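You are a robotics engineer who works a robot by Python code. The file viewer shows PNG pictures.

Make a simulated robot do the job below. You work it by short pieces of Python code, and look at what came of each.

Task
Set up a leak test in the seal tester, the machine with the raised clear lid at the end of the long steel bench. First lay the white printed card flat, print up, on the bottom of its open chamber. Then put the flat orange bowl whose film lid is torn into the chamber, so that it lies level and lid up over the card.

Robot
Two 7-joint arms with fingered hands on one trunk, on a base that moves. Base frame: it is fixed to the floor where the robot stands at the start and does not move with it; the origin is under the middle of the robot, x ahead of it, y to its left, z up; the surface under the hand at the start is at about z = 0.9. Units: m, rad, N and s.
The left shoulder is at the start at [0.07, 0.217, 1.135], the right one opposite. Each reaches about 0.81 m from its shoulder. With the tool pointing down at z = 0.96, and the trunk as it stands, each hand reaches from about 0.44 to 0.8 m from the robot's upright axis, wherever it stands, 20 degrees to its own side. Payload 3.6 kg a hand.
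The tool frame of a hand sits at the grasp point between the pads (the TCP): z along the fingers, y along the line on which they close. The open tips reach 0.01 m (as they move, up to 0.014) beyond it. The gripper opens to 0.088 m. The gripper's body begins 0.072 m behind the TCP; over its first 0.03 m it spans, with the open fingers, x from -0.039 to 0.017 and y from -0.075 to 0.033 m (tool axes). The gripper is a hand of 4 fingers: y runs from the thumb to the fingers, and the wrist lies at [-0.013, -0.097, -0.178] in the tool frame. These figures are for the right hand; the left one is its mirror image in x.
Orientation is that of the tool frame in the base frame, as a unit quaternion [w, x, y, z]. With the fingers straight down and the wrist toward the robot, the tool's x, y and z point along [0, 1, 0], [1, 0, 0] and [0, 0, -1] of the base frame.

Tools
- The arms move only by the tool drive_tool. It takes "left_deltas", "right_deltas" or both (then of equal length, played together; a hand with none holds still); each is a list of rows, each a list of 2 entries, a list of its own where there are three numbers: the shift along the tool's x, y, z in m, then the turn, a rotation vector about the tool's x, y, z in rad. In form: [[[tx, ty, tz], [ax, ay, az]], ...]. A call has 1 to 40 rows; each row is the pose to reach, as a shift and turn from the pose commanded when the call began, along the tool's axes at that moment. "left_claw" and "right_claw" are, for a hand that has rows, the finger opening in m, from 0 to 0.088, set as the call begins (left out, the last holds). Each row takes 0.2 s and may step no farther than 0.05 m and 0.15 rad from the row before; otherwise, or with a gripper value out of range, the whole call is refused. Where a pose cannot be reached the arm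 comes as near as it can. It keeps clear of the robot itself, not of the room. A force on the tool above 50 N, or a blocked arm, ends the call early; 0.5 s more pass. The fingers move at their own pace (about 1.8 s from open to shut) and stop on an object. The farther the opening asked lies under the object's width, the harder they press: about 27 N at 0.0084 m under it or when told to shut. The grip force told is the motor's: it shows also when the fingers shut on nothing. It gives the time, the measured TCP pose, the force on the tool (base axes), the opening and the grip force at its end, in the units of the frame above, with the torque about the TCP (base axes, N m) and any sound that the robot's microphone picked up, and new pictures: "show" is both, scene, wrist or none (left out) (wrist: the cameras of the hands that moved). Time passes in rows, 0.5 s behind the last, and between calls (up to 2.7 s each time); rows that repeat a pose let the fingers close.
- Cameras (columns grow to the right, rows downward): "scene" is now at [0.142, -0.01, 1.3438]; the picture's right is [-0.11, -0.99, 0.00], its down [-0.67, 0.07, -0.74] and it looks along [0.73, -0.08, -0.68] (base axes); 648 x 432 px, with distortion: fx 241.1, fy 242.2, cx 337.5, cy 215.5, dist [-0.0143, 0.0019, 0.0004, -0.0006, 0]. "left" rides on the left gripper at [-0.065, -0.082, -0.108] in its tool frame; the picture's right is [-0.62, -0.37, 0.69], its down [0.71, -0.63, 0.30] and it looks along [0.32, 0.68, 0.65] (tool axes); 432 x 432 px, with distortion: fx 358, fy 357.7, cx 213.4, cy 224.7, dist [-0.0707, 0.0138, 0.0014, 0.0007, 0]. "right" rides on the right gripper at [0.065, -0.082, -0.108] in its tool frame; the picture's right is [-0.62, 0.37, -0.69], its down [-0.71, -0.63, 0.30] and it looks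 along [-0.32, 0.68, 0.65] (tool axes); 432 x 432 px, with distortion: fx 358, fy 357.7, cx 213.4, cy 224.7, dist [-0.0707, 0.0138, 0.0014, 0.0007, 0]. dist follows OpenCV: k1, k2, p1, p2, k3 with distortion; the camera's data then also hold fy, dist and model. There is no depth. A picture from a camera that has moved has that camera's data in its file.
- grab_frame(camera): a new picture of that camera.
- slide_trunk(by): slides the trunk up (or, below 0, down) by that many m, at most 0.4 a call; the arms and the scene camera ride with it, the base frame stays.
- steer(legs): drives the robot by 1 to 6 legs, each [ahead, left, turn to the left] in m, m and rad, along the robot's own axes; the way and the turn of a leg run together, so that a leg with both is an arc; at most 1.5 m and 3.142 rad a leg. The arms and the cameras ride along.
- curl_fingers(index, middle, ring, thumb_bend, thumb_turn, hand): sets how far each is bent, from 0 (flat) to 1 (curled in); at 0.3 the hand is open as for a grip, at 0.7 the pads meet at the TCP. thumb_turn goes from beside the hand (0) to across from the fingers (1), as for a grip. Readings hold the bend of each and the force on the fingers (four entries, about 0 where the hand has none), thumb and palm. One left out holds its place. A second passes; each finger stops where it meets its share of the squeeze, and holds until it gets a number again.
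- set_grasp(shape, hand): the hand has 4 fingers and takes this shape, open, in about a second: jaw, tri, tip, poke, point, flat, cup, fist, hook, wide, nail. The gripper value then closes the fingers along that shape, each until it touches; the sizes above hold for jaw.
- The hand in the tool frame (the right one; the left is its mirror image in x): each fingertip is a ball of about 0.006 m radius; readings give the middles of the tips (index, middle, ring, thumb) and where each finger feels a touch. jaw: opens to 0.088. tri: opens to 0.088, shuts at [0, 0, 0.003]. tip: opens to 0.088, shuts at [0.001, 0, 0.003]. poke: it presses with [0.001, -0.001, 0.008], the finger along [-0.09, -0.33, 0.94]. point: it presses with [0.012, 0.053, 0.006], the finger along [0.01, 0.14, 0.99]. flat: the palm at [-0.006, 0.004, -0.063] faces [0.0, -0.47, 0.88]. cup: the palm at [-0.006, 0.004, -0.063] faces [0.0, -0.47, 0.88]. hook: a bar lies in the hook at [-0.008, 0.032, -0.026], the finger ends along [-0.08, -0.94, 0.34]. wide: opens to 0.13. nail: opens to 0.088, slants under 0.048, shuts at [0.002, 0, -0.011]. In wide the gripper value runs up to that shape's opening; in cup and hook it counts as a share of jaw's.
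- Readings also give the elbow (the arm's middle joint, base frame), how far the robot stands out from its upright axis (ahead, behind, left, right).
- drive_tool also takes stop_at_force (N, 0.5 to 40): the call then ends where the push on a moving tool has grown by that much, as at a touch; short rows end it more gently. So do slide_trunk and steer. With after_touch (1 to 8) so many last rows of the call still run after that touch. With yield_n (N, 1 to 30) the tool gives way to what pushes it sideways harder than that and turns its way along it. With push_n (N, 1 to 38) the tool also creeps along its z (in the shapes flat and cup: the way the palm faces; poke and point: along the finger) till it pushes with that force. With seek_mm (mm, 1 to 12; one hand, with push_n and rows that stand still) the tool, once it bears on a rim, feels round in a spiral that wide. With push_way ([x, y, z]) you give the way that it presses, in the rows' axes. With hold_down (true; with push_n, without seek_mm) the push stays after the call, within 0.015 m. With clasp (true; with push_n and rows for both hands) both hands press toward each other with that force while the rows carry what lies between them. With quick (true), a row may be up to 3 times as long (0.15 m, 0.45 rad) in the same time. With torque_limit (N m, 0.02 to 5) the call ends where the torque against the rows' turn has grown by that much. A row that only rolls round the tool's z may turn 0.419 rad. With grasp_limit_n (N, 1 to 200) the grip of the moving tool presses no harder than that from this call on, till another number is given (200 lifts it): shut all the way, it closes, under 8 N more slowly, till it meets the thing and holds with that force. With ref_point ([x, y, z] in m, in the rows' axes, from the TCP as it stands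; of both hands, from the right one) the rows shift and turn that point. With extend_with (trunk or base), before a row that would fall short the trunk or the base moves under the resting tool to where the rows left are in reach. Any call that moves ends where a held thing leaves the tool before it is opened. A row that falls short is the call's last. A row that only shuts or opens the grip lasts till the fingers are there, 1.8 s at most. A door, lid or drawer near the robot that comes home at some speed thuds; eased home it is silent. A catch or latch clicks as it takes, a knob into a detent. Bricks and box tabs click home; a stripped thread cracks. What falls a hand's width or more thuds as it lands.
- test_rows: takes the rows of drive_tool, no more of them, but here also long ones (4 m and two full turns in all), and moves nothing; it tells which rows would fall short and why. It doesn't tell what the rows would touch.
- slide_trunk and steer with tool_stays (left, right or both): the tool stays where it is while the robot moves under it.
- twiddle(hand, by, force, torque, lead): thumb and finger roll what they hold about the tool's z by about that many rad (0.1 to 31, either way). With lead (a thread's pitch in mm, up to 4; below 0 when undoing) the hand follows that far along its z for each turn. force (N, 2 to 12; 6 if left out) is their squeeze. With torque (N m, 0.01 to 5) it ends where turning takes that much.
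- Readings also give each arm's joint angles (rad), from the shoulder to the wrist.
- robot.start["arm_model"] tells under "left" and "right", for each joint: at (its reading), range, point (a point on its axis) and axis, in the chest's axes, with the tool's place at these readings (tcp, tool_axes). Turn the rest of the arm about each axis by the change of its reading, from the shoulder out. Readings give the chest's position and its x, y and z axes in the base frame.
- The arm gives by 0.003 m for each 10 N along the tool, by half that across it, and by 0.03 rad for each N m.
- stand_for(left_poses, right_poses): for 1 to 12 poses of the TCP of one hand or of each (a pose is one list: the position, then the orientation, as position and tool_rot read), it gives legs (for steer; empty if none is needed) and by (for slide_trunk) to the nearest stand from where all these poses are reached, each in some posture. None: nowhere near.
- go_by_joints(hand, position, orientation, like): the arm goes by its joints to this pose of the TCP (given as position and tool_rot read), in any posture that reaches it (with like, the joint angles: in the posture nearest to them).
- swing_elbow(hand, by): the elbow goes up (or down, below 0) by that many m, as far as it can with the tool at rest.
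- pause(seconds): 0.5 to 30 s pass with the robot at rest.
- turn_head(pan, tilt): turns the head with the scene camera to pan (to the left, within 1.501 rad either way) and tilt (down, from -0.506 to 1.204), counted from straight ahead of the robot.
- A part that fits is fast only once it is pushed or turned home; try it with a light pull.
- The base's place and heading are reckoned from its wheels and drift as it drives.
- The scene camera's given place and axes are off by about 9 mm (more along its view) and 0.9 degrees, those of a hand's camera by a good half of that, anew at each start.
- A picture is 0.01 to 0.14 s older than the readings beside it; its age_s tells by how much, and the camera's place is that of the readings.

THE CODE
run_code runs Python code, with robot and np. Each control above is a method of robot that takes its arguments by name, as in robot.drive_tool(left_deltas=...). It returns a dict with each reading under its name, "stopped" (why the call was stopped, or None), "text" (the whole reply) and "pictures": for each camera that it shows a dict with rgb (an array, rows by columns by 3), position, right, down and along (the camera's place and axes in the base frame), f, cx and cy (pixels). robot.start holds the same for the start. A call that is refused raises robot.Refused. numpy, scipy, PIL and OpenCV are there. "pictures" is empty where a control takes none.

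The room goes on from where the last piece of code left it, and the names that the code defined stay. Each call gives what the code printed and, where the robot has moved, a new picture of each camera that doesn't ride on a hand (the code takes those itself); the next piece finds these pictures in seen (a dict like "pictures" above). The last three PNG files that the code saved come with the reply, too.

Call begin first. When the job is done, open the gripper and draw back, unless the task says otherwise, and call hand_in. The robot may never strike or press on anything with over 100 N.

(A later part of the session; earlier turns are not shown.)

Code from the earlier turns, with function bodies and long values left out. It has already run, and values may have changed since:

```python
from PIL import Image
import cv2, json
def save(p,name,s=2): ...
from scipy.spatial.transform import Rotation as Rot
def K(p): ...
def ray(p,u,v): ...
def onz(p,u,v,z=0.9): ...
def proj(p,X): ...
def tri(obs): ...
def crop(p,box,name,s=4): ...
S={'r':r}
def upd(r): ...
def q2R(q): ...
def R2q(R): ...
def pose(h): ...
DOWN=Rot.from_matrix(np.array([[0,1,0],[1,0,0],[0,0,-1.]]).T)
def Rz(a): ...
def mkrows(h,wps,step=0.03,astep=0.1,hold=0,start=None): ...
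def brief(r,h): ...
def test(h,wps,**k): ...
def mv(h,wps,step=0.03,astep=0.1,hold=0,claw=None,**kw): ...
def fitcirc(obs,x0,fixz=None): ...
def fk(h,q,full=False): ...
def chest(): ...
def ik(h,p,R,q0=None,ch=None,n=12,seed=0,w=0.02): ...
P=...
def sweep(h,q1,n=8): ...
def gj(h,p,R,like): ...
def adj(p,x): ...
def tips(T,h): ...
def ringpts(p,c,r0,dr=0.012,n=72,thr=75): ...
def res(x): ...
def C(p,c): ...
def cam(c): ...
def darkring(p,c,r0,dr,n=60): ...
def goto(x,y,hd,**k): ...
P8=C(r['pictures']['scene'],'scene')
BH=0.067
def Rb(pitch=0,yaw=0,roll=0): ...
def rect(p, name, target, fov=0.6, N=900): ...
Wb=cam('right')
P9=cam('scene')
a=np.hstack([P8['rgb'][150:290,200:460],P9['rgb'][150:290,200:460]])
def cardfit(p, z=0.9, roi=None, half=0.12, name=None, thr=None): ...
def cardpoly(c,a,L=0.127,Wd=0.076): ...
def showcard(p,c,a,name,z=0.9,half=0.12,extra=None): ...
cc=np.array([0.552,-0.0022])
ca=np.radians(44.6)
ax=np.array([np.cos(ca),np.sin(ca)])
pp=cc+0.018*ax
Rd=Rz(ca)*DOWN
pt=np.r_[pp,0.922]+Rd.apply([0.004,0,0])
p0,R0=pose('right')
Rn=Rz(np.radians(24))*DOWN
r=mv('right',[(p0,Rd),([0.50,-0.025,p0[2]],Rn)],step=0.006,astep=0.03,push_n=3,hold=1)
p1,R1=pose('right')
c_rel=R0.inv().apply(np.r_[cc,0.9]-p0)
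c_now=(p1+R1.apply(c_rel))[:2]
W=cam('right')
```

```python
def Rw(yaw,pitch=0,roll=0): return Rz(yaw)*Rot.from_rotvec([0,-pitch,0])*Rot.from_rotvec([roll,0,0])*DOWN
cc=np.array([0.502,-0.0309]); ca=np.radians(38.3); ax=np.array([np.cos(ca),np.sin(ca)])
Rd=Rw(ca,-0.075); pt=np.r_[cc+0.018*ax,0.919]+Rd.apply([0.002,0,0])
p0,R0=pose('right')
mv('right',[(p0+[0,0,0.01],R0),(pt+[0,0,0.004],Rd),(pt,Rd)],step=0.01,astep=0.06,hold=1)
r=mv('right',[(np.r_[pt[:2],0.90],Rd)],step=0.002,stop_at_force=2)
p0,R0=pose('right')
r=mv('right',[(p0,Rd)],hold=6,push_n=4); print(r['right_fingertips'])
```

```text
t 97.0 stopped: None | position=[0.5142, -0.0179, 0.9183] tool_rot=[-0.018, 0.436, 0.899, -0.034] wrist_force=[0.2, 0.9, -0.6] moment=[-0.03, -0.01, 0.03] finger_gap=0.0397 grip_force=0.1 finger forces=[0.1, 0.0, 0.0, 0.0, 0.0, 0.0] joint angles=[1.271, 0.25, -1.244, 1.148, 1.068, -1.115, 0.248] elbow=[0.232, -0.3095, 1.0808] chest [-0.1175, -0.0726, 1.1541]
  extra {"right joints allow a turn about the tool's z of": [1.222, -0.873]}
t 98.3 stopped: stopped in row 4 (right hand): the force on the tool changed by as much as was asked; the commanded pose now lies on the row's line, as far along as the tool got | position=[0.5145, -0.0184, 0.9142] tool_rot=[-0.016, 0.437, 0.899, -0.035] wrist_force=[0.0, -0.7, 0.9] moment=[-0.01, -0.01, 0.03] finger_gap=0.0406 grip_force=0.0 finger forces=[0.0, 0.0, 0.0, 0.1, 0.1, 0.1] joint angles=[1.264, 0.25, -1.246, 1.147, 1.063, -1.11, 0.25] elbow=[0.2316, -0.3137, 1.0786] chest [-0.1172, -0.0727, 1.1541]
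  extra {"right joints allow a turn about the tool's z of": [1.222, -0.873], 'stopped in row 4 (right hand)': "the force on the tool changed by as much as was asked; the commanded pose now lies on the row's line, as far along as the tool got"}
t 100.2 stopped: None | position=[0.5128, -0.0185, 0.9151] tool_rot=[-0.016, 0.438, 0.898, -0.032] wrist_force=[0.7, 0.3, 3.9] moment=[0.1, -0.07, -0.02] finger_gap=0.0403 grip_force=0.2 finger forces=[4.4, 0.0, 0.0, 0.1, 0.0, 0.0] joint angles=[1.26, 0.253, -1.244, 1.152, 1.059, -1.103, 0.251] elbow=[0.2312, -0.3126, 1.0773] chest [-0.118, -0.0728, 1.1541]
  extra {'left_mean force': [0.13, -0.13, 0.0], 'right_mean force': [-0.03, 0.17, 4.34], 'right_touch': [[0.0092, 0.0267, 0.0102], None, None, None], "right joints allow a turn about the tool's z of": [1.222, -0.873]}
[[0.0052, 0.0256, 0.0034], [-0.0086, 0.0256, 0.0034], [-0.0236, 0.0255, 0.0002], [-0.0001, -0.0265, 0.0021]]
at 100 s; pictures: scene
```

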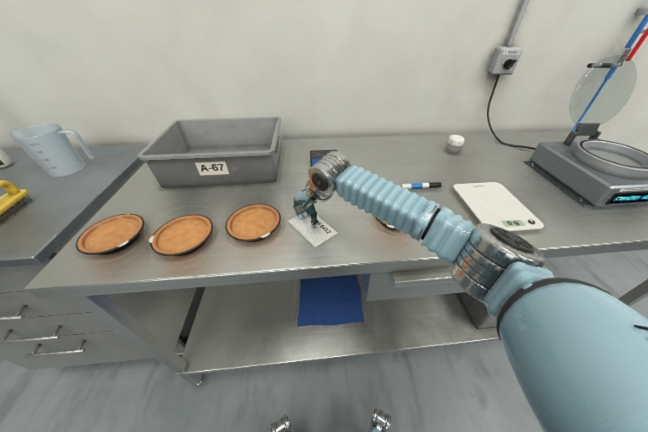

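```python
def rel(h,sh,rv,n=1,hold=0,**kw):
    rows=[[list(np.array(sh,float)*i/n),list(np.array(rv,float)*i/n)] for i in range(1,n+1)]; rows+=[rows[-1]]*hold
    claw=kw.pop('claw',None); a={h+'_deltas':rows}
    if claw is not None: a[h+'_claw']=claw
    r=upd(robot.drive_tool(**a,**kw)); return r
for d in [0.04,0.012,0.01,0.01]:
    # about tool x: positive turn lifts the fingers?
    sgn=np.sign((pose('right')[1].inv()*Rw(ca,0)).as_rotvec()[0]) if d==0.04 else sgn
    r=rel('right',[0,0,0],[sgn*d,0,0],n=3,hold=4,push_n=4.5,ref_point=[0.005,0.027,0.01])
    print(r['right_position'],r['right_tool_rot'],r['right_finger forces'],r.get('right_touch'))
    f=r['right_finger forces']
    if f[4]>1.0: break
```

```text
[0.5135, -0.0179, 0.9123] [-0.006, 0.435, 0.9, -0.012] [0.7, 3.5, 0.0, 0.0, 0.0, 0.0] [[0.0082, 0.0285, 0.0103], [-0.0073, 0.0244, 0.0096], None, None]
[0.5139, -0.0181, 0.9121] [-0.005, 0.435, 0.9, -0.008] [4.0, 0.4, 0.0, 0.0, 0.0, 0.0] [[0.0089, 0.0273, 0.0099], [-0.006, 0.0248, 0.01], None, None]
[0.5137, -0.018, 0.9118] [-0.004, 0.439, 0.899, 0.0] [4.0, 0.1, 0.0, 0.0, 0.1, 0.0] [[0.0081, 0.0269, 0.0101], None, None, None]
[0.5148, -0.0186, 0.9119] [0.0, 0.436, 0.9, 0.001] [0.7, 0.0, 0.0, 0.0, 5.0, 0.1] [[0.0084, 0.0273, 0.0102], None, None, [0.0022, -0.0295, 0.0103]]
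at 107 s; pictures: scene
```

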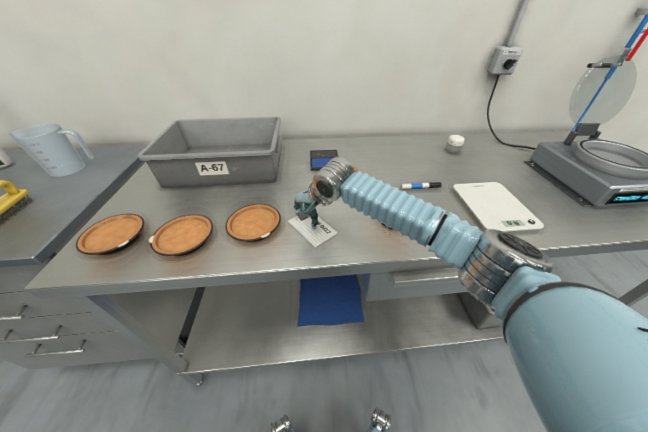

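```python
r=rel('right',[0,0,0],[-sgn*0.005,0,0],n=2,hold=3,push_n=6,ref_point=[0,0,0.01]); print(r['right_finger forces'])
p0,R0=pose('right'); c_rel=R0.inv().apply(np.r_[cc,0.9]-p0)
r=mv('right',[([0.465,-0.04,p0[2]],Rz(BH-ca)*R0)],step=0.004,astep=0.025,push_n=6,hold=1)
p1,R1=pose('right'); c_now=(p1+R1.apply(c_rel))[:2]; print(c_now)
W=cam('right'); showcard(W,c_now,BH,'w1.png',z=0.902)
```

```text
[1.3, 2.1, 0.0, 0.1, 1.5, 0.0]
t 114.0 stopped: None | position=[0.4668, -0.0392, 0.9107] tool_rot=[-0.002, 0.683, 0.73, 0.002] wrist_force=[0.8, -0.6, 6.4] moment=[-0.03, -0.01, 0.03] finger_gap=0.0405 grip_force=0.0 finger forces=[1.7, 1.7, 0.0, 0.0, 2.2, 0.0] joint angles=[1.166, 0.365, -1.265, 1.557, 0.614, -1.403, 1.108] elbow=[0.2185, -0.3442, 1.0586] chest [-0.1186, -0.0734, 1.1545]
  extra {'right_touch': [[0.0085, 0.0284, 0.0103], [-0.0067, 0.0252, 0.0102], None, [0.0025, -0.0297, 0.0101]], "right joints allow a turn about the tool's z of": [1.396, -2.094]}
[ 0.4504 -0.0442]
at 114 s; pictures: scene, w1.png
```

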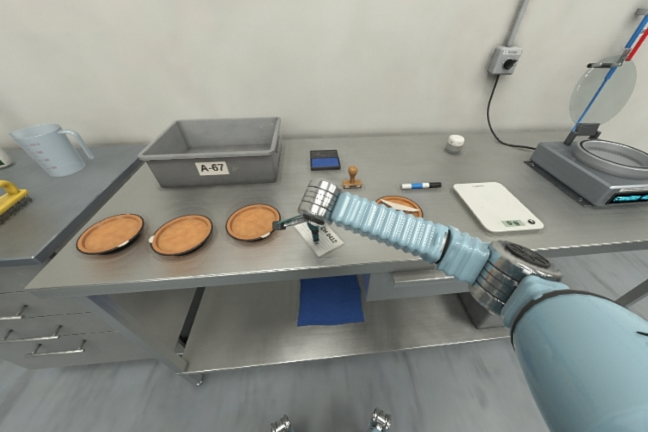

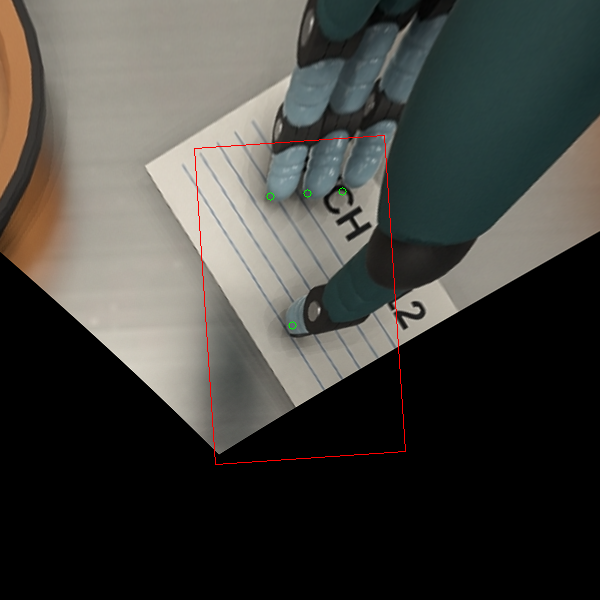

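```python
r=rel('right',[0,0,0],[-sgn*0.08,0,0],n=4,hold=3,push_n=3.5,ref_point=[0.0,0.027,0.01]); print(r['right_finger forces'])
p0,R0=pose('right')
r=mv('right',[(p0+[-0.055,0,0],R0)],step=0.004,push_n=3.5,hold=1)
p1,R1=pose('right')
mv('right',[(p1+[0,0,0.02],R1),([0.33,-0.08,1.03],Rw(BH,-0.1))],hold=2)
W=cam('right'); save(W,'w2.png'); showcard(W,[0.415,-0.0485],np.radians(31.8),'w1.png',z=0.902)
```

```text
[2.8, 0.6, 0.0, 0.1, 0.0, 0.1]
t 119.0 stopped: None | position=[0.4117, -0.0411, 0.914] tool_rot=[-0.027, 0.683, 0.729, -0.028] wrist_force=[0.1, 0.4, 3.8] moment=[0.03, -0.08, -0.01] finger_gap=0.0397 grip_force=0.1 finger forces=[3.7, 0.0, 0.1, 0.0, 0.1, 0.0] joint angles=[1.127, 0.408, -1.246, 1.733, 0.658, -1.546, 1.169] elbow=[0.2107, -0.3558, 1.0483] chest [-0.1183, -0.0735, 1.1545]
  extra {'right_touch': [[0.0088, 0.0282, 0.0099], None, None, None], "right joints allow a turn about the tool's z of": [1.745, -2.618]}
t 120.9 stopped: None | position=[0.3331, -0.0799, 1.0307] tool_rot=[-0.036, 0.683, 0.729, -0.04] wrist_force=[0.4, -0.2, 1.0] moment=[0.0, -0.01, -0.02] finger_gap=0.0409 grip_force=0.0 finger forces=[0.1, 0.0, 0.1, 0.0, 0.1, 0.1] joint angles=[1.312, 0.56, -1.124, 2.096, 0.97, -1.84, 1.288] elbow=[0.2188, -0.3975, 1.1033] chest [-0.1172, -0.0733, 1.1515]
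  extra {'left_mean force': [-0.22, 0.12, 0.2], 'right_mean force': [0.06, -0.08, 0.36], "right joints allow a turn about the tool's z of": [2.094, -3.84]}
at 121 s; pictures: scene, w2.png, w1.png
```

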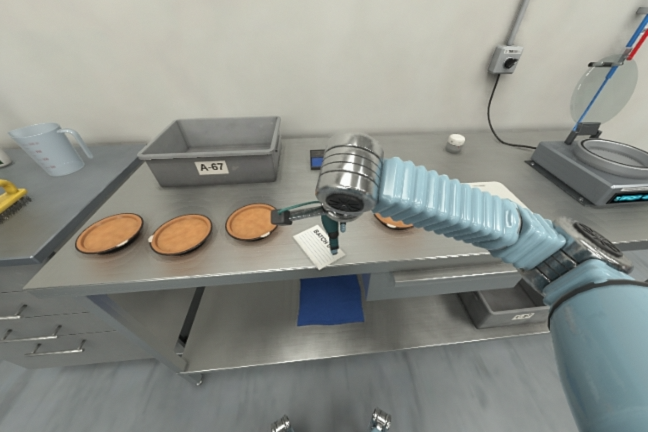

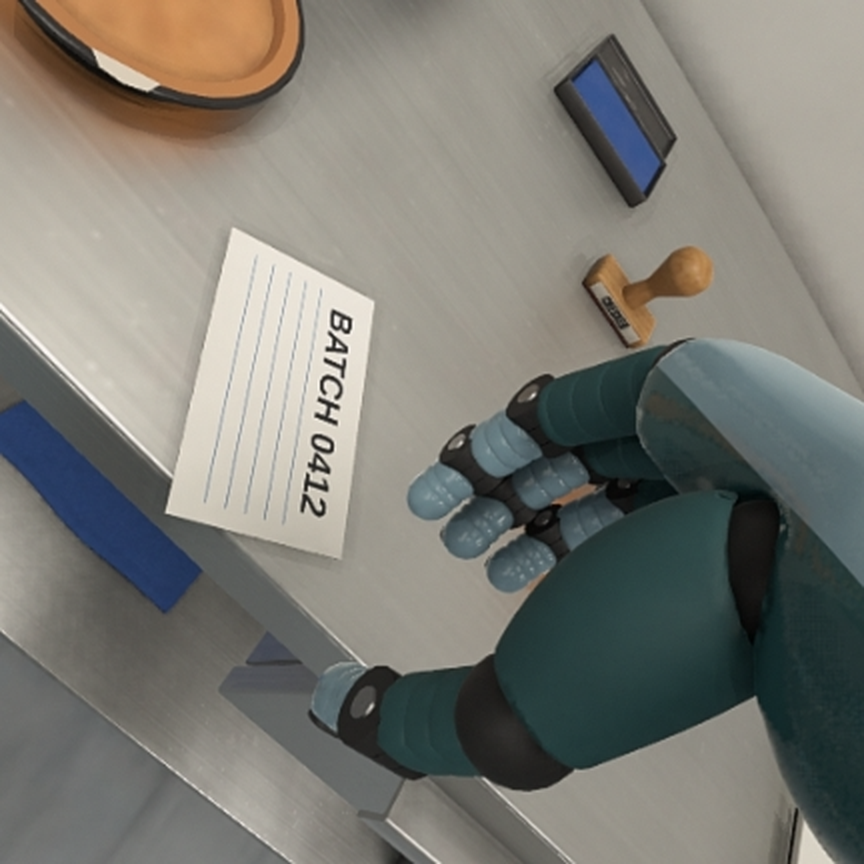

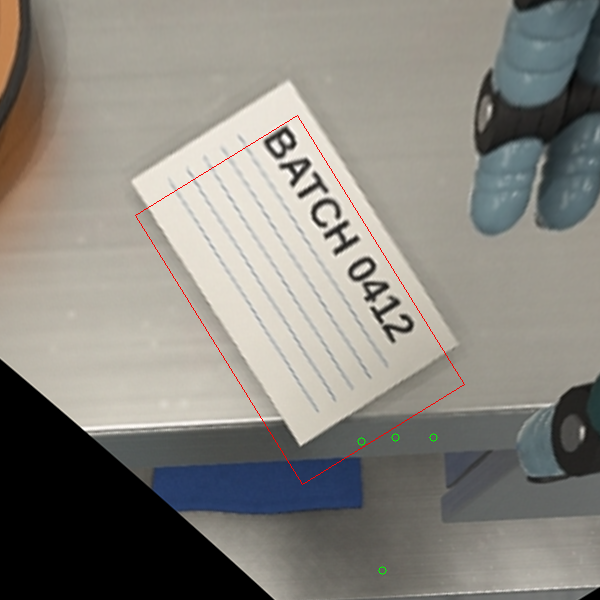

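```python
cc=np.array([0.4297,-0.0467]); ca=np.radians(32.3); ax=np.array([np.cos(ca),np.sin(ca)])
Rd=Rw(BH,-0.06,0.03)
ft=np.array([-0.002,0.026,0.01])
pt=np.r_[cc+0.028*ax,0.909]-Rd.apply(ft)
mv('right',[(pt+[0,0,0.03],Rd),(pt,Rd)],step=0.02,hold=1)
r=mv('right',[(pt-[0,0,0.015],Rd)],step=0.002,stop_at_force=2)
r=rel('right',[0,0,0],[0,0,0],hold=3,push_n=3.5); print(r['right_finger forces'])
p0,R0=pose('right')
r=mv('right',[(p0+[-0.036,0,0],R0)],step=0.003,push_n=3.5,hold=1)
p1,R1=pose('right')
mv('right',[(p1+[0,0,0.02],R1),([0.31,-0.08,1.02],Rw(BH,-0.1))],hold=2)
W=cam('right'); tw=showcard(W,[0.394,-0.0467],ca,'w1.png',z=0.902)
```

```text
t 123.3 stopped: None | position=[0.4262, -0.0314, 0.9195] tool_rot=[-0.031, 0.682, 0.73, -0.011] wrist_force=[-0.3, 0.8, 0.7] moment=[0.03, -0.01, 0.01] finger_gap=0.0409 grip_force=0.1 finger forces=[0.0, 0.0, 0.0, 0.0, 0.0, 0.0] joint angles=[1.197, 0.4, -1.297, 1.686, 0.703, -1.478, 1.197] elbow=[0.2224, -0.3505, 1.0627] chest [-0.1187, -0.073, 1.1541]
  extra {"right joints allow a turn about the tool's z of": [1.571, -2.443]}
t 125.1 stopped: stopped in row 6 (right hand): the force on the tool changed by as much as was asked; the commanded pose now lies on the row's line, as far along as the tool got | position=[0.4274, -0.0301, 0.9133] tool_rot=[-0.03, 0.682, 0.73, -0.01] wrist_force=[1.5, -0.2, 1.4] moment=[-0.04, -0.06, 0.03] finger_gap=0.0399 grip_force=0.1 finger forces=[0.0, 1.6, 0.0, 0.1, 0.0, 0.1] joint angles=[1.187, 0.398, -1.302, 1.679, 0.691, -1.466, 1.197] elbow=[0.2169, -0.3501, 1.0626] chest [-0.1188, -0.0731, 1.1541]
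  extra {'right_touch': [None, [-0.0131, 0.0253, 0.0104], None, None], "right joints allow a turn about the tool's z of": [1.571, -2.443], 'stopped in row 6 (right hand)': "the force on the tool changed by as much as was asked; the commanded pose now lies on the row's line, as far along as the tool got"}
[0.0, 3.8, 0.0, 0.1, 0.0, 0.1]
t 128.9 stopped: None | position=[0.3903, -0.0307, 0.9133] tool_rot=[-0.03, 0.682, 0.731, -0.009] wrist_force=[-0.5, 0.2, 2.7] moment=[-0.02, -0.06, -0.03] finger_gap=0.0403 grip_force=0.1 finger forces=[0.0, 2.8, 0.1, 0.1, 0.0, 0.1] joint angles=[1.154, 0.433, -1.307, 1.822, 0.663, -1.534, 1.272] elbow=[0.2157, -0.3628, 1.0534] chest [-0.1192, -0.073, 1.1541]
  extra {'right_touch': [None, [-0.0101, 0.0238, 0.0085], None, None], "right joints allow a turn about the tool's z of": [1.92, -2.967]}
t 131.1 stopped: None | position=[0.3118, -0.0801, 1.021] tool_rot=[-0.033, 0.683, 0.729, -0.038] wrist_force=[0.5, 0.2, 0.1] moment=[0.0, 0.02, 0.01] finger_gap=0.0402 grip_force=0.0 finger forces=[0.0, 0.0, 0.0, 0.0, 0.0, 0.0] joint angles=[1.339, 0.597, -1.183, 2.173, 0.991, -1.822, 1.365] elbow=[0.2126, -0.4072, 1.1064] chest [-0.1192, -0.0732, 1.1538]
  extra {'left_mean force': [0.11, 0.04, 0.06], 'right_mean force': [-0.07, -0.16, 0.32], "right joints allow a turn about the tool's z of": [2.094, -4.014]}
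at 131 s; pictures: scene, w1.png
```

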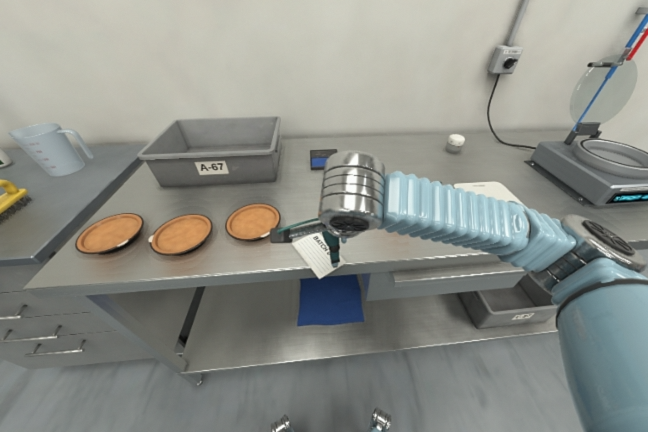

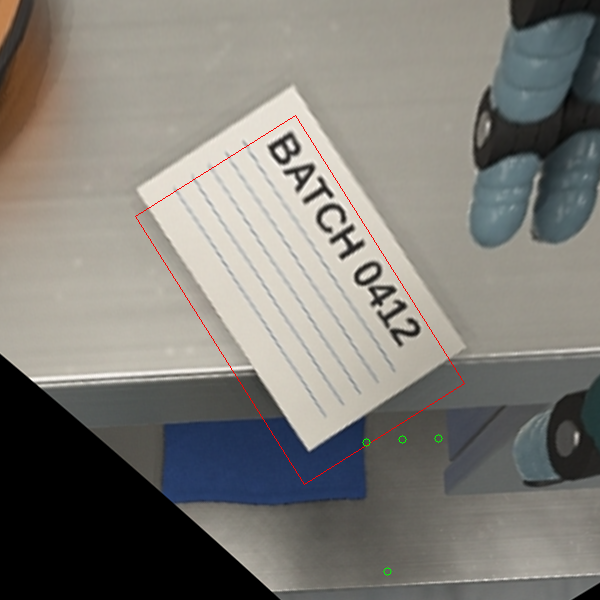

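```python
cc=np.array([0.4066,-0.0472]); ca=np.radians(32.6); ax=np.array([np.cos(ca),np.sin(ca)])
Rd=Rw(BH,-0.06,0.0)
pt=np.r_[cc+0.028*ax,0.909]-Rd.apply(ft)
mv('right',[(pt+[0,0,0.03],Rd),(pt,Rd)],step=0.02,hold=1)
r=mv('right',[(pt-[0,0,0.015],Rd)],step=0.002,stop_at_force=2)
r=rel('right',[0,0,0],[0,0,0],hold=3,push_n=3.5); print(r['right_finger forces'])
Wa=cam('right'); showcard(Wa,cc,ca,'w1.png',z=0.902)
p0,R0=pose('right')
r=mv('right',[(p0+[-0.018,0,0],R0)],step=0.003,push_n=3.5,hold=1)
Wb=cam('right'); showcard(Wb,cc,ca,'w2.png',z=0.902)
```

```text
t 133.2 stopped: None | position=[0.4031, -0.0311, 0.9185] tool_rot=[-0.026, 0.683, 0.73, -0.024] wrist_force=[-0.1, 0.0, -0.5] moment=[0.0, -0.03, -0.02] finger_gap=0.0402 grip_force=0.0 finger forces=[0.0, 0.1, 0.0, 0.0, 0.0, 0.1] joint angles=[1.241, 0.419, -1.365, 1.761, 0.735, -1.513, 1.269] elbow=[0.2207, -0.3561, 1.0737] chest [-0.1166, -0.0733, 1.1538]
  extra {"right joints allow a turn about the tool's z of": [1.745, -2.793]}
t 134.8 stopped: stopped in row 5 (right hand): the force on the tool changed by as much as was asked; the commanded pose now lies on the row's line, as far along as the tool got | position=[0.4043, -0.0323, 0.9152] tool_rot=[-0.019, 0.683, 0.73, -0.022] wrist_force=[-0.3, -0.4, 1.0] moment=[0.01, -0.03, -0.01] finger_gap=0.0397 grip_force=0.1 finger forces=[1.3, 0.0, 0.1, 0.1, 0.1, 0.0] joint angles=[1.234, 0.414, -1.375, 1.754, 0.714, -1.508, 1.271] elbow=[0.2253, -0.3566, 1.0701] chest [-0.1184, -0.0744, 1.1527]
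  extra {'right_touch': [[0.0071, 0.027, 0.01], None, None, None], "right joints allow a turn about the tool's z of": [1.745, -2.793], 'stopped in row 5 (right hand)': "the force on the tool changed by as much as was asked; the commanded pose now lies on the row's line, as far along as the tool got"}
[1.2, 1.2, 0.0, 0.0, 0.1, 0.1]
t 137.7 stopped: None | position=[0.3856, -0.0314, 0.9131] tool_rot=[-0.018, 0.683, 0.73, -0.022] wrist_force=[0.7, 0.7, 2.9] moment=[-0.01, -0.07, -0.01] finger_gap=0.0397 grip_force=0.0 finger forces=[2.5, 0.4, 0.0, 0.1, 0.1, 0.0] joint angles=[1.22, 0.433, -1.379, 1.827, 0.7, -1.541, 1.309] elbow=[0.2191, -0.362, 1.0688] chest [-0.1183, -0.0745, 1.1527]
  extra {'right_touch': [[0.0091, 0.0274, 0.01], [-0.0054, 0.0247, 0.0101], None, None], "right joints allow a turn about the tool's z of": [1.92, -3.142]}
at 138 s; pictures: scene, w1.png, w2.png
```

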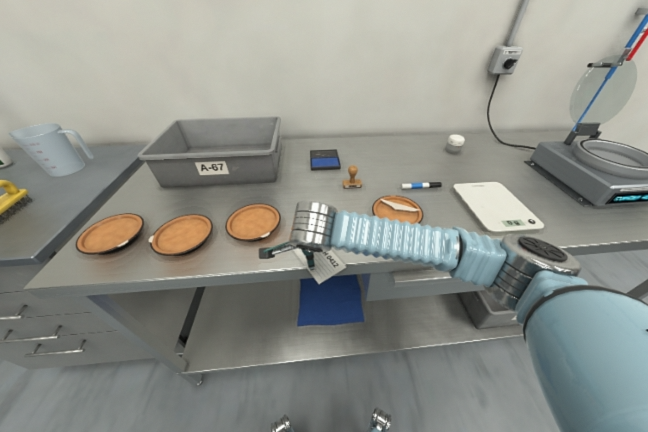

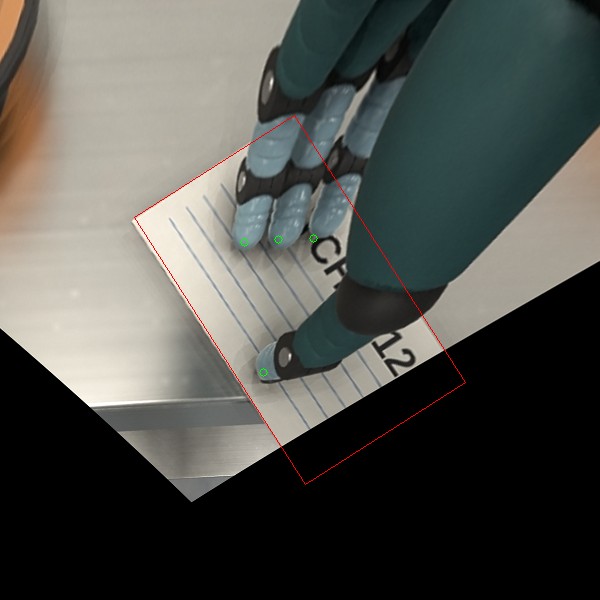

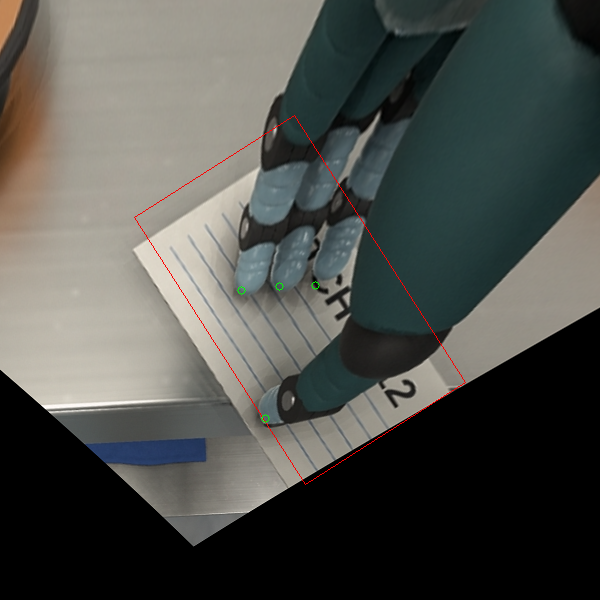

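```python
r=rel('right',[0,-0.007,0],[0,0,0],n=3,hold=1,push_n=3.5)
p1,R1=pose('right')
mv('right',[(p1+[0,0,0.02],R1),([0.30,-0.08,1.02],Rw(BH,-0.1))],hold=2)
W=cam('right'); tw=showcard(W,[0.390,-0.0472],ca,'w1.png',z=0.902)
Rg=Rw(ca,np.pi/2)
pg=np.r_[np.array([0.390,-0.0472])-0.05*ax,0.902]
print(pg)
for o in ik('right',pg,Rg): print(o)
print('---')
for o in ik('right',pg-np.r_[0.06*ax,0],Rg): print(o)
```

```text
t 140.9 stopped: None | position=[0.3002, -0.0778, 1.0196] tool_rot=[-0.035, 0.683, 0.729, -0.035] wrist_force=[-0.1, 0.0, 0.8] moment=[0.01, 0.01, -0.01] finger_gap=0.0402 grip_force=0.2 finger forces=[0.0, 0.0, 0.1, 0.0, 0.1, 0.0] joint angles=[1.358, 0.607, -1.211, 2.215, 1.005, -1.817, 1.415] elbow=[0.2136, -0.4095, 1.1138] chest [-0.1164, -0.0733, 1.1535]
  extra {'left_mean force': [0.25, -0.02, -0.03], 'right_mean force': [-0.05, -0.03, -0.19], "right joints allow a turn about the tool's z of": [2.094, -4.189]}
[ 0.3479 -0.0741  0.902 ]
(np.float64(0.7849096493698855), array([ 0.2821,  0.6809, -1.1691,  1.7284,  1.0019,  1.0876, -0.5461]), array([ 0.0505, -0.435 ,  0.9335]))
(np.float64(0.7848555330009415), array([ 0.0353,  0.5541, -0.8524,  1.7284,  0.7075,  0.9311, -0.3856]), array([ 0.0014, -0.4113,  0.907 ]))
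(np.float64(0.7848281083739146), array([-0.0622,  0.4689, -0.7173,  1.7284,  0.5345,  0.87  , -0.2767]), array([-0.0215, -0.3936,  0.8967]))
(np.float64(0.4982948857577232), array([ 0.5663,  0.7315, -1.5158,  1.7286, -1.9097, -1.2616,  2.5037]), array([ 0.0979, -0.4421,  0.9638]))
(np.float64(0.18325739117153406), array([-0.3564, -0.2182, -0.105 ,  1.7286,  2.4536, -0.9233, -2.585 ]), array([-0.1043, -0.227 ,  0.8904]))
---
(np.float64(0.6332344911061378), array([ 0.3736,  0.8707, -1.4205,  1.88  ,  1.1079,  1.275 , -0.6439]), array([ 0.0545, -0.4746,  0.9682]))
(np.float64(0.6331578925744354), array([-0.0858,  0.7235, -0.8757,  1.8801,  0.7528,  1.0286, -0.4438]), array([-0.0246, -0.4524,  0.9301]))
(np.float64(0.6331223849185583), array([-0.2432,  0.596 , -0.6721,  1.8801,  0.532 ,  0.9353, -0.2942]), array([-0.0612, -0.4284,  0.9154]))
(np.float64(0.5232021601893049), array([ 0.4491,  0.8758, -1.5076,  1.8802, -1.9912, -1.3137,  2.4788]), array([ 0.0657, -0.4748,  0.9742]))
(np.float64(0.21561723718442294), array([-0.5441, -0.1858, -0.0702,  1.8803,  2.4649, -0.9921, -2.5484]), array([-0.1526, -0.2396,  0.9057]))
at 141 s; pictures: scene, w1.png
```

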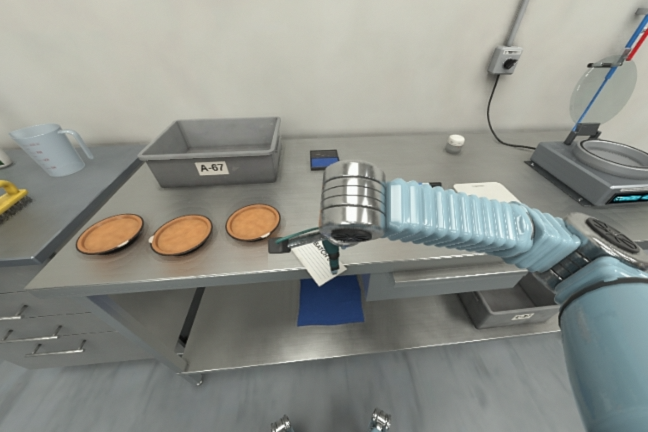

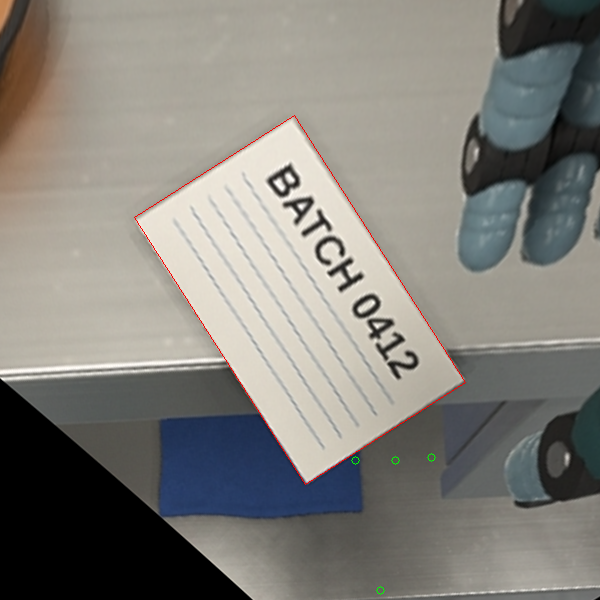

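```python
cc=np.array([0.390,-0.0472]); ay=np.array([-ax[1],ax[0]])
mv('right',[([0.28,-0.13,1.04],Rw(0.3,0.2))],hold=1)
ppre=np.r_[cc-0.125*ax,0.98]
q1=ik('right',ppre,Rg,q0=[0.5,0.87,-1.42,1.88,1.108,1.275,-0.64])[0][1]; print(q1); sweep('right',q1)
test('right',[(ppre,Rg)])
```

```text
t 141.9 stopped: None | position=[0.2851, -0.1199, 1.0367] tool_rot=[0.039, 0.612, 0.788, 0.054] wrist_force=[-0.3, -0.1, 0.1] moment=[-0.02, 0.02, 0.02] finger_gap=0.0402 grip_force=0.1 finger forces=[0.0, 0.0, 0.0, 0.1, 0.1, 0.0] joint angles=[1.314, 0.901, -1.155, 2.51, 0.883, -1.627, 1.271] elbow=[0.1627, -0.477, 1.1169] chest [-0.1166, -0.0735, 1.1535]
  extra {'right hand out of reach, approached as far as the arm can': 'row 4 (row 4: joint 4 at its end (1 is at the shoulder); short by 0.013 m and 0.087 rad)', "right joints allow a turn about the tool's z of": [1.571, -4.189]}
[-0.0498  0.9253 -0.8981  2.191   0.996   0.967  -0.6461]
0.0 tcp [ 0.286  -0.1199  1.0357] elb [ 0.167  -0.4755  1.1157] z [ 0.1289  0.0367 -0.991 ]
0.12 tcp [ 0.2749 -0.0724  1.008 ] elb [ 0.1575 -0.4769  1.0853] z [ 0.048   0.1782 -0.9828]
0.25 tcp [ 0.2627 -0.0329  0.994 ] elb [ 0.1431 -0.4785  1.0569] z [ 0.0074  0.3475 -0.9377]
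0.38 tcp [ 0.2548 -0.0046  0.9913] elb [ 0.1243 -0.4805  1.0315] z [ 0.0128  0.5347 -0.8449]
0.5 tcp [0.2544 0.0092 0.9955] elb [ 0.1017 -0.4827  1.0096] z [ 0.0758  0.7111 -0.699 ]
0.62 tcp [0.2615 0.006  1.0011] elb [ 0.0758 -0.485   0.992 ] z [ 0.2066  0.8349 -0.5102]
0.75 tcp [ 0.2733 -0.016   1.0027] elb [ 0.0476 -0.4876  0.9789] z [ 0.4009  0.8632 -0.307 ]
0.88 tcp [ 0.2836 -0.0569  0.9961] elb [ 0.0177 -0.4902  0.9707] z [ 0.6301  0.7661 -0.1268]
1.0 tcp [ 0.2847 -0.1145  0.98  ] elb [-0.0129 -0.4929  0.9677] z [0.8425 0.5388 0.    ]
right hand would fall short: row 1, 2, 3, 4, 5 (row 1: joint 4 at its end (1 is at the shoulder); short by 0.011 m and 0.279 rad; another posture of the arm reaches the last pose; with extend_with the robot looks for a place from which the rows are in reach)
right fingertips at the last pose, as now bent (base frame): [[0.284, -0.109, 1.006], [0.292, -0.121, 1.006], [0.297, -0.135, 1.006], [0.287, -0.114, 0.953]]
at 142 s; pictures: scene
```

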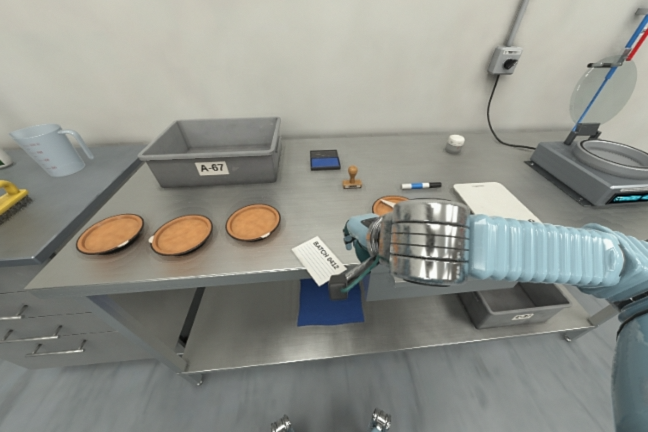

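```python
gj('right',ppre,Rg,q1)
r=upd(robot.set_grasp(shape='tri',hand='right')); print(r['right_fingertips'])
r=mv('right',[(np.r_[cc-0.105*ax+0.005*ay,0.903],Rg)],step=0.015,claw=0.03,hold=3); print(r['right_fingertips'])
W=cam('right'); save(W,'w1.png'); P=cam('scene'); crop(P,(250,200,430,380),'s.png',5)
```

```text
Traceback (most recent call last):
  File "code34", line 2, in <module>
    gj('right',ppre,Rg,q1)
    ~~^^^^^^^^^^^^^^^^^^^^
  File "code13", line 3, in gj
    r=upd(robot.go_by_joints(hand=h,position=[float(x) for x in p],orientation=R2q(R),like=[float(x) for x in like])); brief(r,h); return r
          ~~~~~~~~~~~~~~~~~~^^^^^^^^^^^^^^^^^^^^^^^^^^^^^^^^^^^^^^^^^^^^^^^^^^^^^^^^^^^^^^^^^^^^^^^^^^^^^^^^^^^^^^^^
Refused: it found no way there; nothing moved
at 142 s; pictures: scene
```

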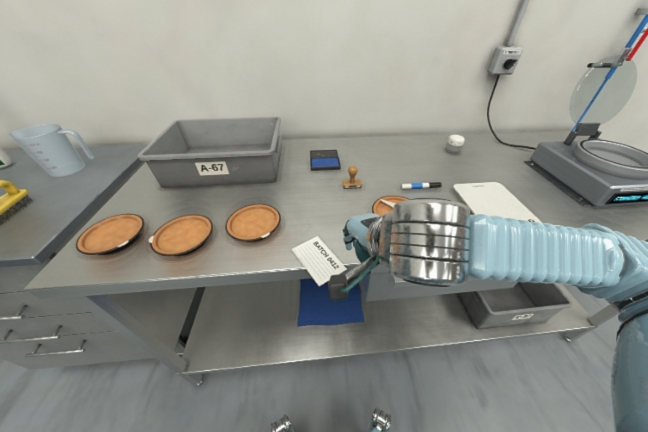

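```python
r=upd(robot.steer(legs=[[-0.14,0,0]])); print(r['robot x, y, heading']); brief(r,'right')
t=test('right',[([0.27,-0.12,1.04],Rw(0.3,0.2)),(ppre,Rg)])
for o in ik('right',ppre,Rg): print(o)
```

```text
[-0.2524, -0.0845, 0.062]
t 144.9 stopped: None | position=[0.1449, -0.129, 1.0361] tool_rot=[0.039, 0.612, 0.788, 0.053] wrist_force=[-0.9, -0.9, 0.5] moment=[0.0, 0.03, 0.0] finger_gap=0.0402 grip_force=0.0 finger forces=[0.1, 0.1, 0.1, 0.0, 0.0, 0.1] joint angles=[1.314, 0.899, -1.154, 2.51, 0.887, -1.628, 1.271] elbow=[0.0266, -0.4875, 1.1153] chest [-0.2579, -0.0824, 1.1542]
every row is in reach
right fingertips at the last pose, as now bent (base frame): [[0.284, -0.108, 1.006], [0.292, -0.12, 1.006], [0.297, -0.134, 1.006], [0.287, -0.113, 0.953]]
(np.float64(0.7290452755292782), array([ 0.4917,  0.7841, -1.1138,  1.7842,  1.19  ,  0.9352, -0.4899]), array([-0.0523, -0.4653,  0.9709]))
(np.float64(0.7289669688912015), array([ 0.1564,  0.5715, -0.6717,  1.7843,  0.7505,  0.6928, -0.263 ]), array([-0.107 , -0.4259,  0.9177]))
(np.float64(0.7274176498259795), array([-0.0059,  0.326 , -0.4059,  1.7844,  0.208 ,  0.5762,  0.1109]), array([-0.1454, -0.3712,  0.8877]))
(np.float64(0.4056750841363086), array([ 0.7568,  0.84  , -1.4362,  1.7844, -1.7631, -1.0948,  2.5963]), array([-0.0199, -0.4733,  1.0066]))
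(np.float64(0.2364903431611438), array([-0.1183, -0.1649, -0.0471,  1.7845,  2.3446, -0.711 , -2.3226]), array([-0.1812, -0.2484,  0.8794]))
at 145 s; pictures: scene
```

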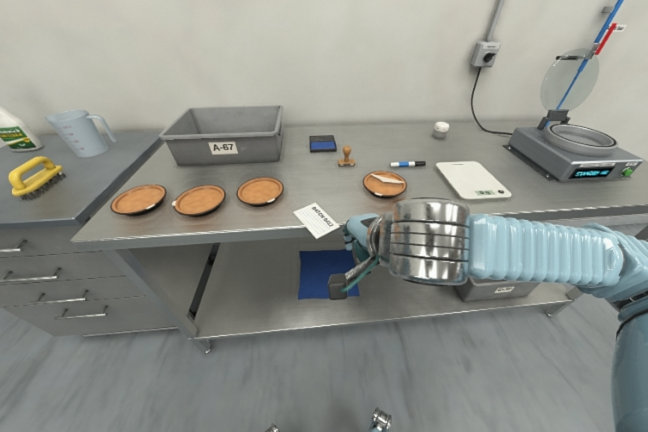

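```python
mv('right',[([0.28,-0.09,1.03],Rw(BH,-0.1))],hold=2)
W=cam('right'); tw=showcard(W,cc,ca,'w1.png',z=0.902)
mv('right',[([0.27,-0.12,1.03],Rw(0.3,0.3)),(ppre,Rg)],astep=0.08,hold=2)
```

```text
t 146.9 stopped: None | position=[0.2795, -0.0878, 1.0301] tool_rot=[-0.034, 0.68, 0.731, -0.036] wrist_force=[-0.3, -0.8, 0.2] moment=[0.01, -0.01, -0.03] finger_gap=0.0402 grip_force=0.1 finger forces=[0.0, 0.0, 0.0, 0.1, 0.0, 0.0] joint angles=[1.396, 0.517, -1.199, 1.775, 0.967, -1.649, 1.103] elbow=[0.0827, -0.3933, 1.122] chest [-0.2581, -0.0833, 1.1544]
  extra {'left_mean force': [0.25, -0.19, 0.19], 'right_mean force': [0.57, 0.28, -0.25], "right joints allow a turn about the tool's z of": [1.745, -2.443]}
t 152.0 stopped: None | position=[0.284, -0.1169, 0.9801] tool_rot=[0.34, 0.341, 0.62, 0.62] wrist_force=[-0.1, -0.6, 0.5] moment=[-0.03, 0.0, 0.02] finger_gap=0.0402 grip_force=0.1 finger forces=[0.1, 0.0, 0.0, 0.0, 0.0, 0.0] joint angles=[0.634, 0.833, -1.288, 1.792, -1.838, -1.025, 2.615] elbow=[-0.0356, -0.4702, 0.9909] chest [-0.2578, -0.0824, 1.1529]
  extra {'left_mean force': [-0.02, 0.1, 0.08], 'right_mean force': [-0.08, -0.12, -0.33], "right joints allow a turn about the tool's z of": [3.316, -4.538]}
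at 152 s; pictures: scene, w1.png
```

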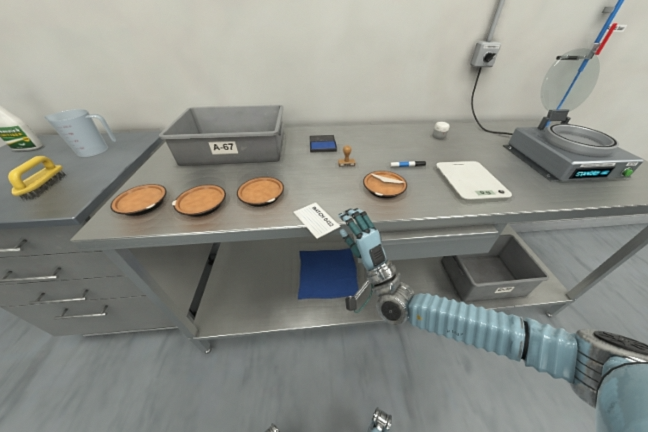

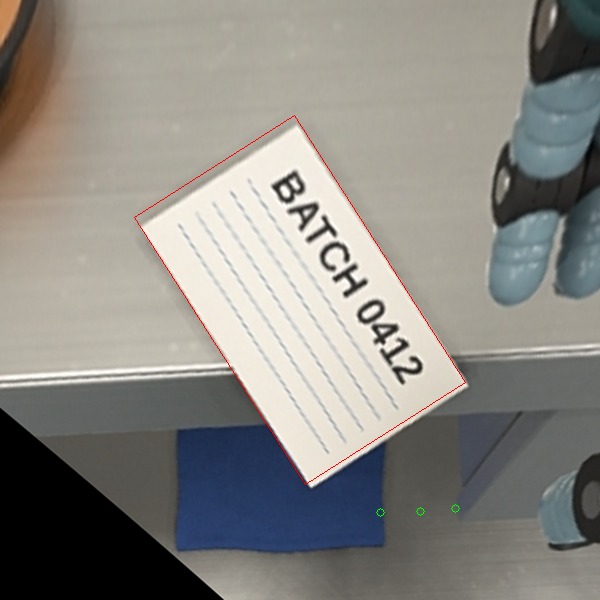

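```python
cc=np.array([0.3875,-0.0488])
r=upd(robot.set_grasp(shape='tri',hand='right')); print(r['right_fingertips'])
r=mv('right',[(np.r_[cc-0.105*ax+0.005*ay,0.903],Rg)],step=0.012,claw=0.03,hold=3); print(r['right_fingertips'])
W=cam('right'); save(W,'w1.png'); tw=showcard(W,cc,ca,'w2.png',z=0.902)
```

```text
[[0.0081, 0.0501, 0.0023], [-0.007, 0.0495, 0.003], [-0.021, -0.0055, -0.0437], [0.0004, -0.0503, 0.0008]]
t 155.1 stopped: None | position=[0.2972, -0.1009, 0.9026] tool_rot=[0.34, 0.34, 0.62, 0.62] wrist_force=[0.0, 0.1, 0.4] moment=[0.01, -0.01, -0.02] finger_gap=0.03 grip_force=0.0 finger forces=[0.1, 0.0, 0.1, 0.1, 0.0, 0.1] joint angles=[0.628, 0.641, -1.382, 1.461, -1.948, -1.161, 2.737] elbow=[-0.0225, -0.4307, 0.9641] chest [-0.258, -0.0826, 1.1545]
  extra {'left_mean force': [0.0, 0.13, -0.33], 'right_mean force': [0.07, -0.25, -0.06], "right joints allow a turn about the tool's z of": [0.873, -3.142]}
[[0.0071, 0.0204, 0.0038], [-0.0061, 0.021, 0.0027], [-0.021, -0.0062, -0.0463], [-0.0002, -0.0222, 0.0026]]
at 155 s; pictures: scene, w1.png, w2.png
```

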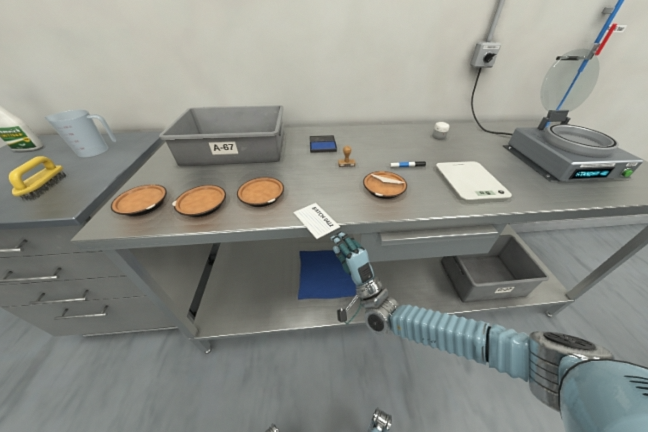

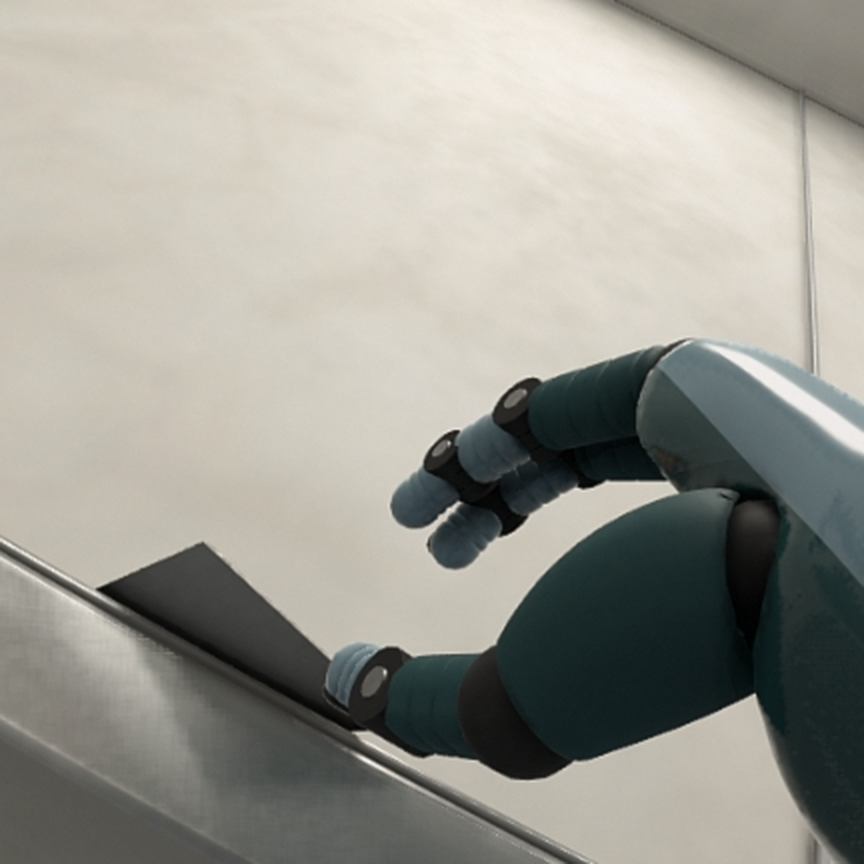

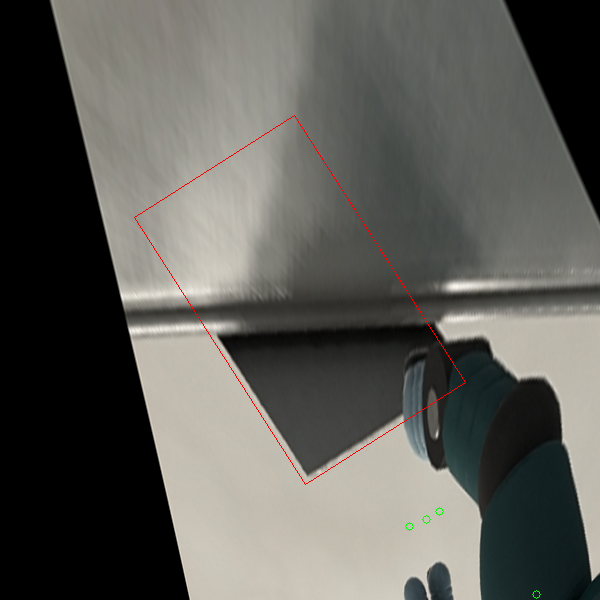

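```python
pg=np.r_[cc-0.0505*ax+0.005*ay,0.902]
r=mv('right',[(pg,Rg)],step=0.005,hold=2,stop_at_force=3)
W=cam('right'); save(W,'w1.png'); P=cam('scene'); crop(P,(270,180,390,300),'s.png',7)
p1,R1=pose('right'); X=onz(W,0,0,0.9)
```

```text
t 158.0 stopped: None | position=[0.3418, -0.0721, 0.9028] tool_rot=[0.34, 0.341, 0.62, 0.619] wrist_force=[0.6, 0.5, -0.4] moment=[0.0, 0.01, -0.01] finger_gap=0.0302 grip_force=0.1 finger forces=[0.1, 0.1, 0.0, 0.1, 0.0, 0.1] joint angles=[0.709, 0.475, -1.379, 1.232, -1.955, -1.131, 2.81] elbow=[0.0046, -0.3859, 0.9621] chest [-0.2581, -0.0827, 1.1545]
  extra {'left_mean force': [0.09, 0.07, 0.09], 'right_mean force': [0.23, -0.21, -0.06], "right joints allow a turn about the tool's z of": [0.524, -4.363]}
at 158 s; pictures: scene, w1.png, s.png
```

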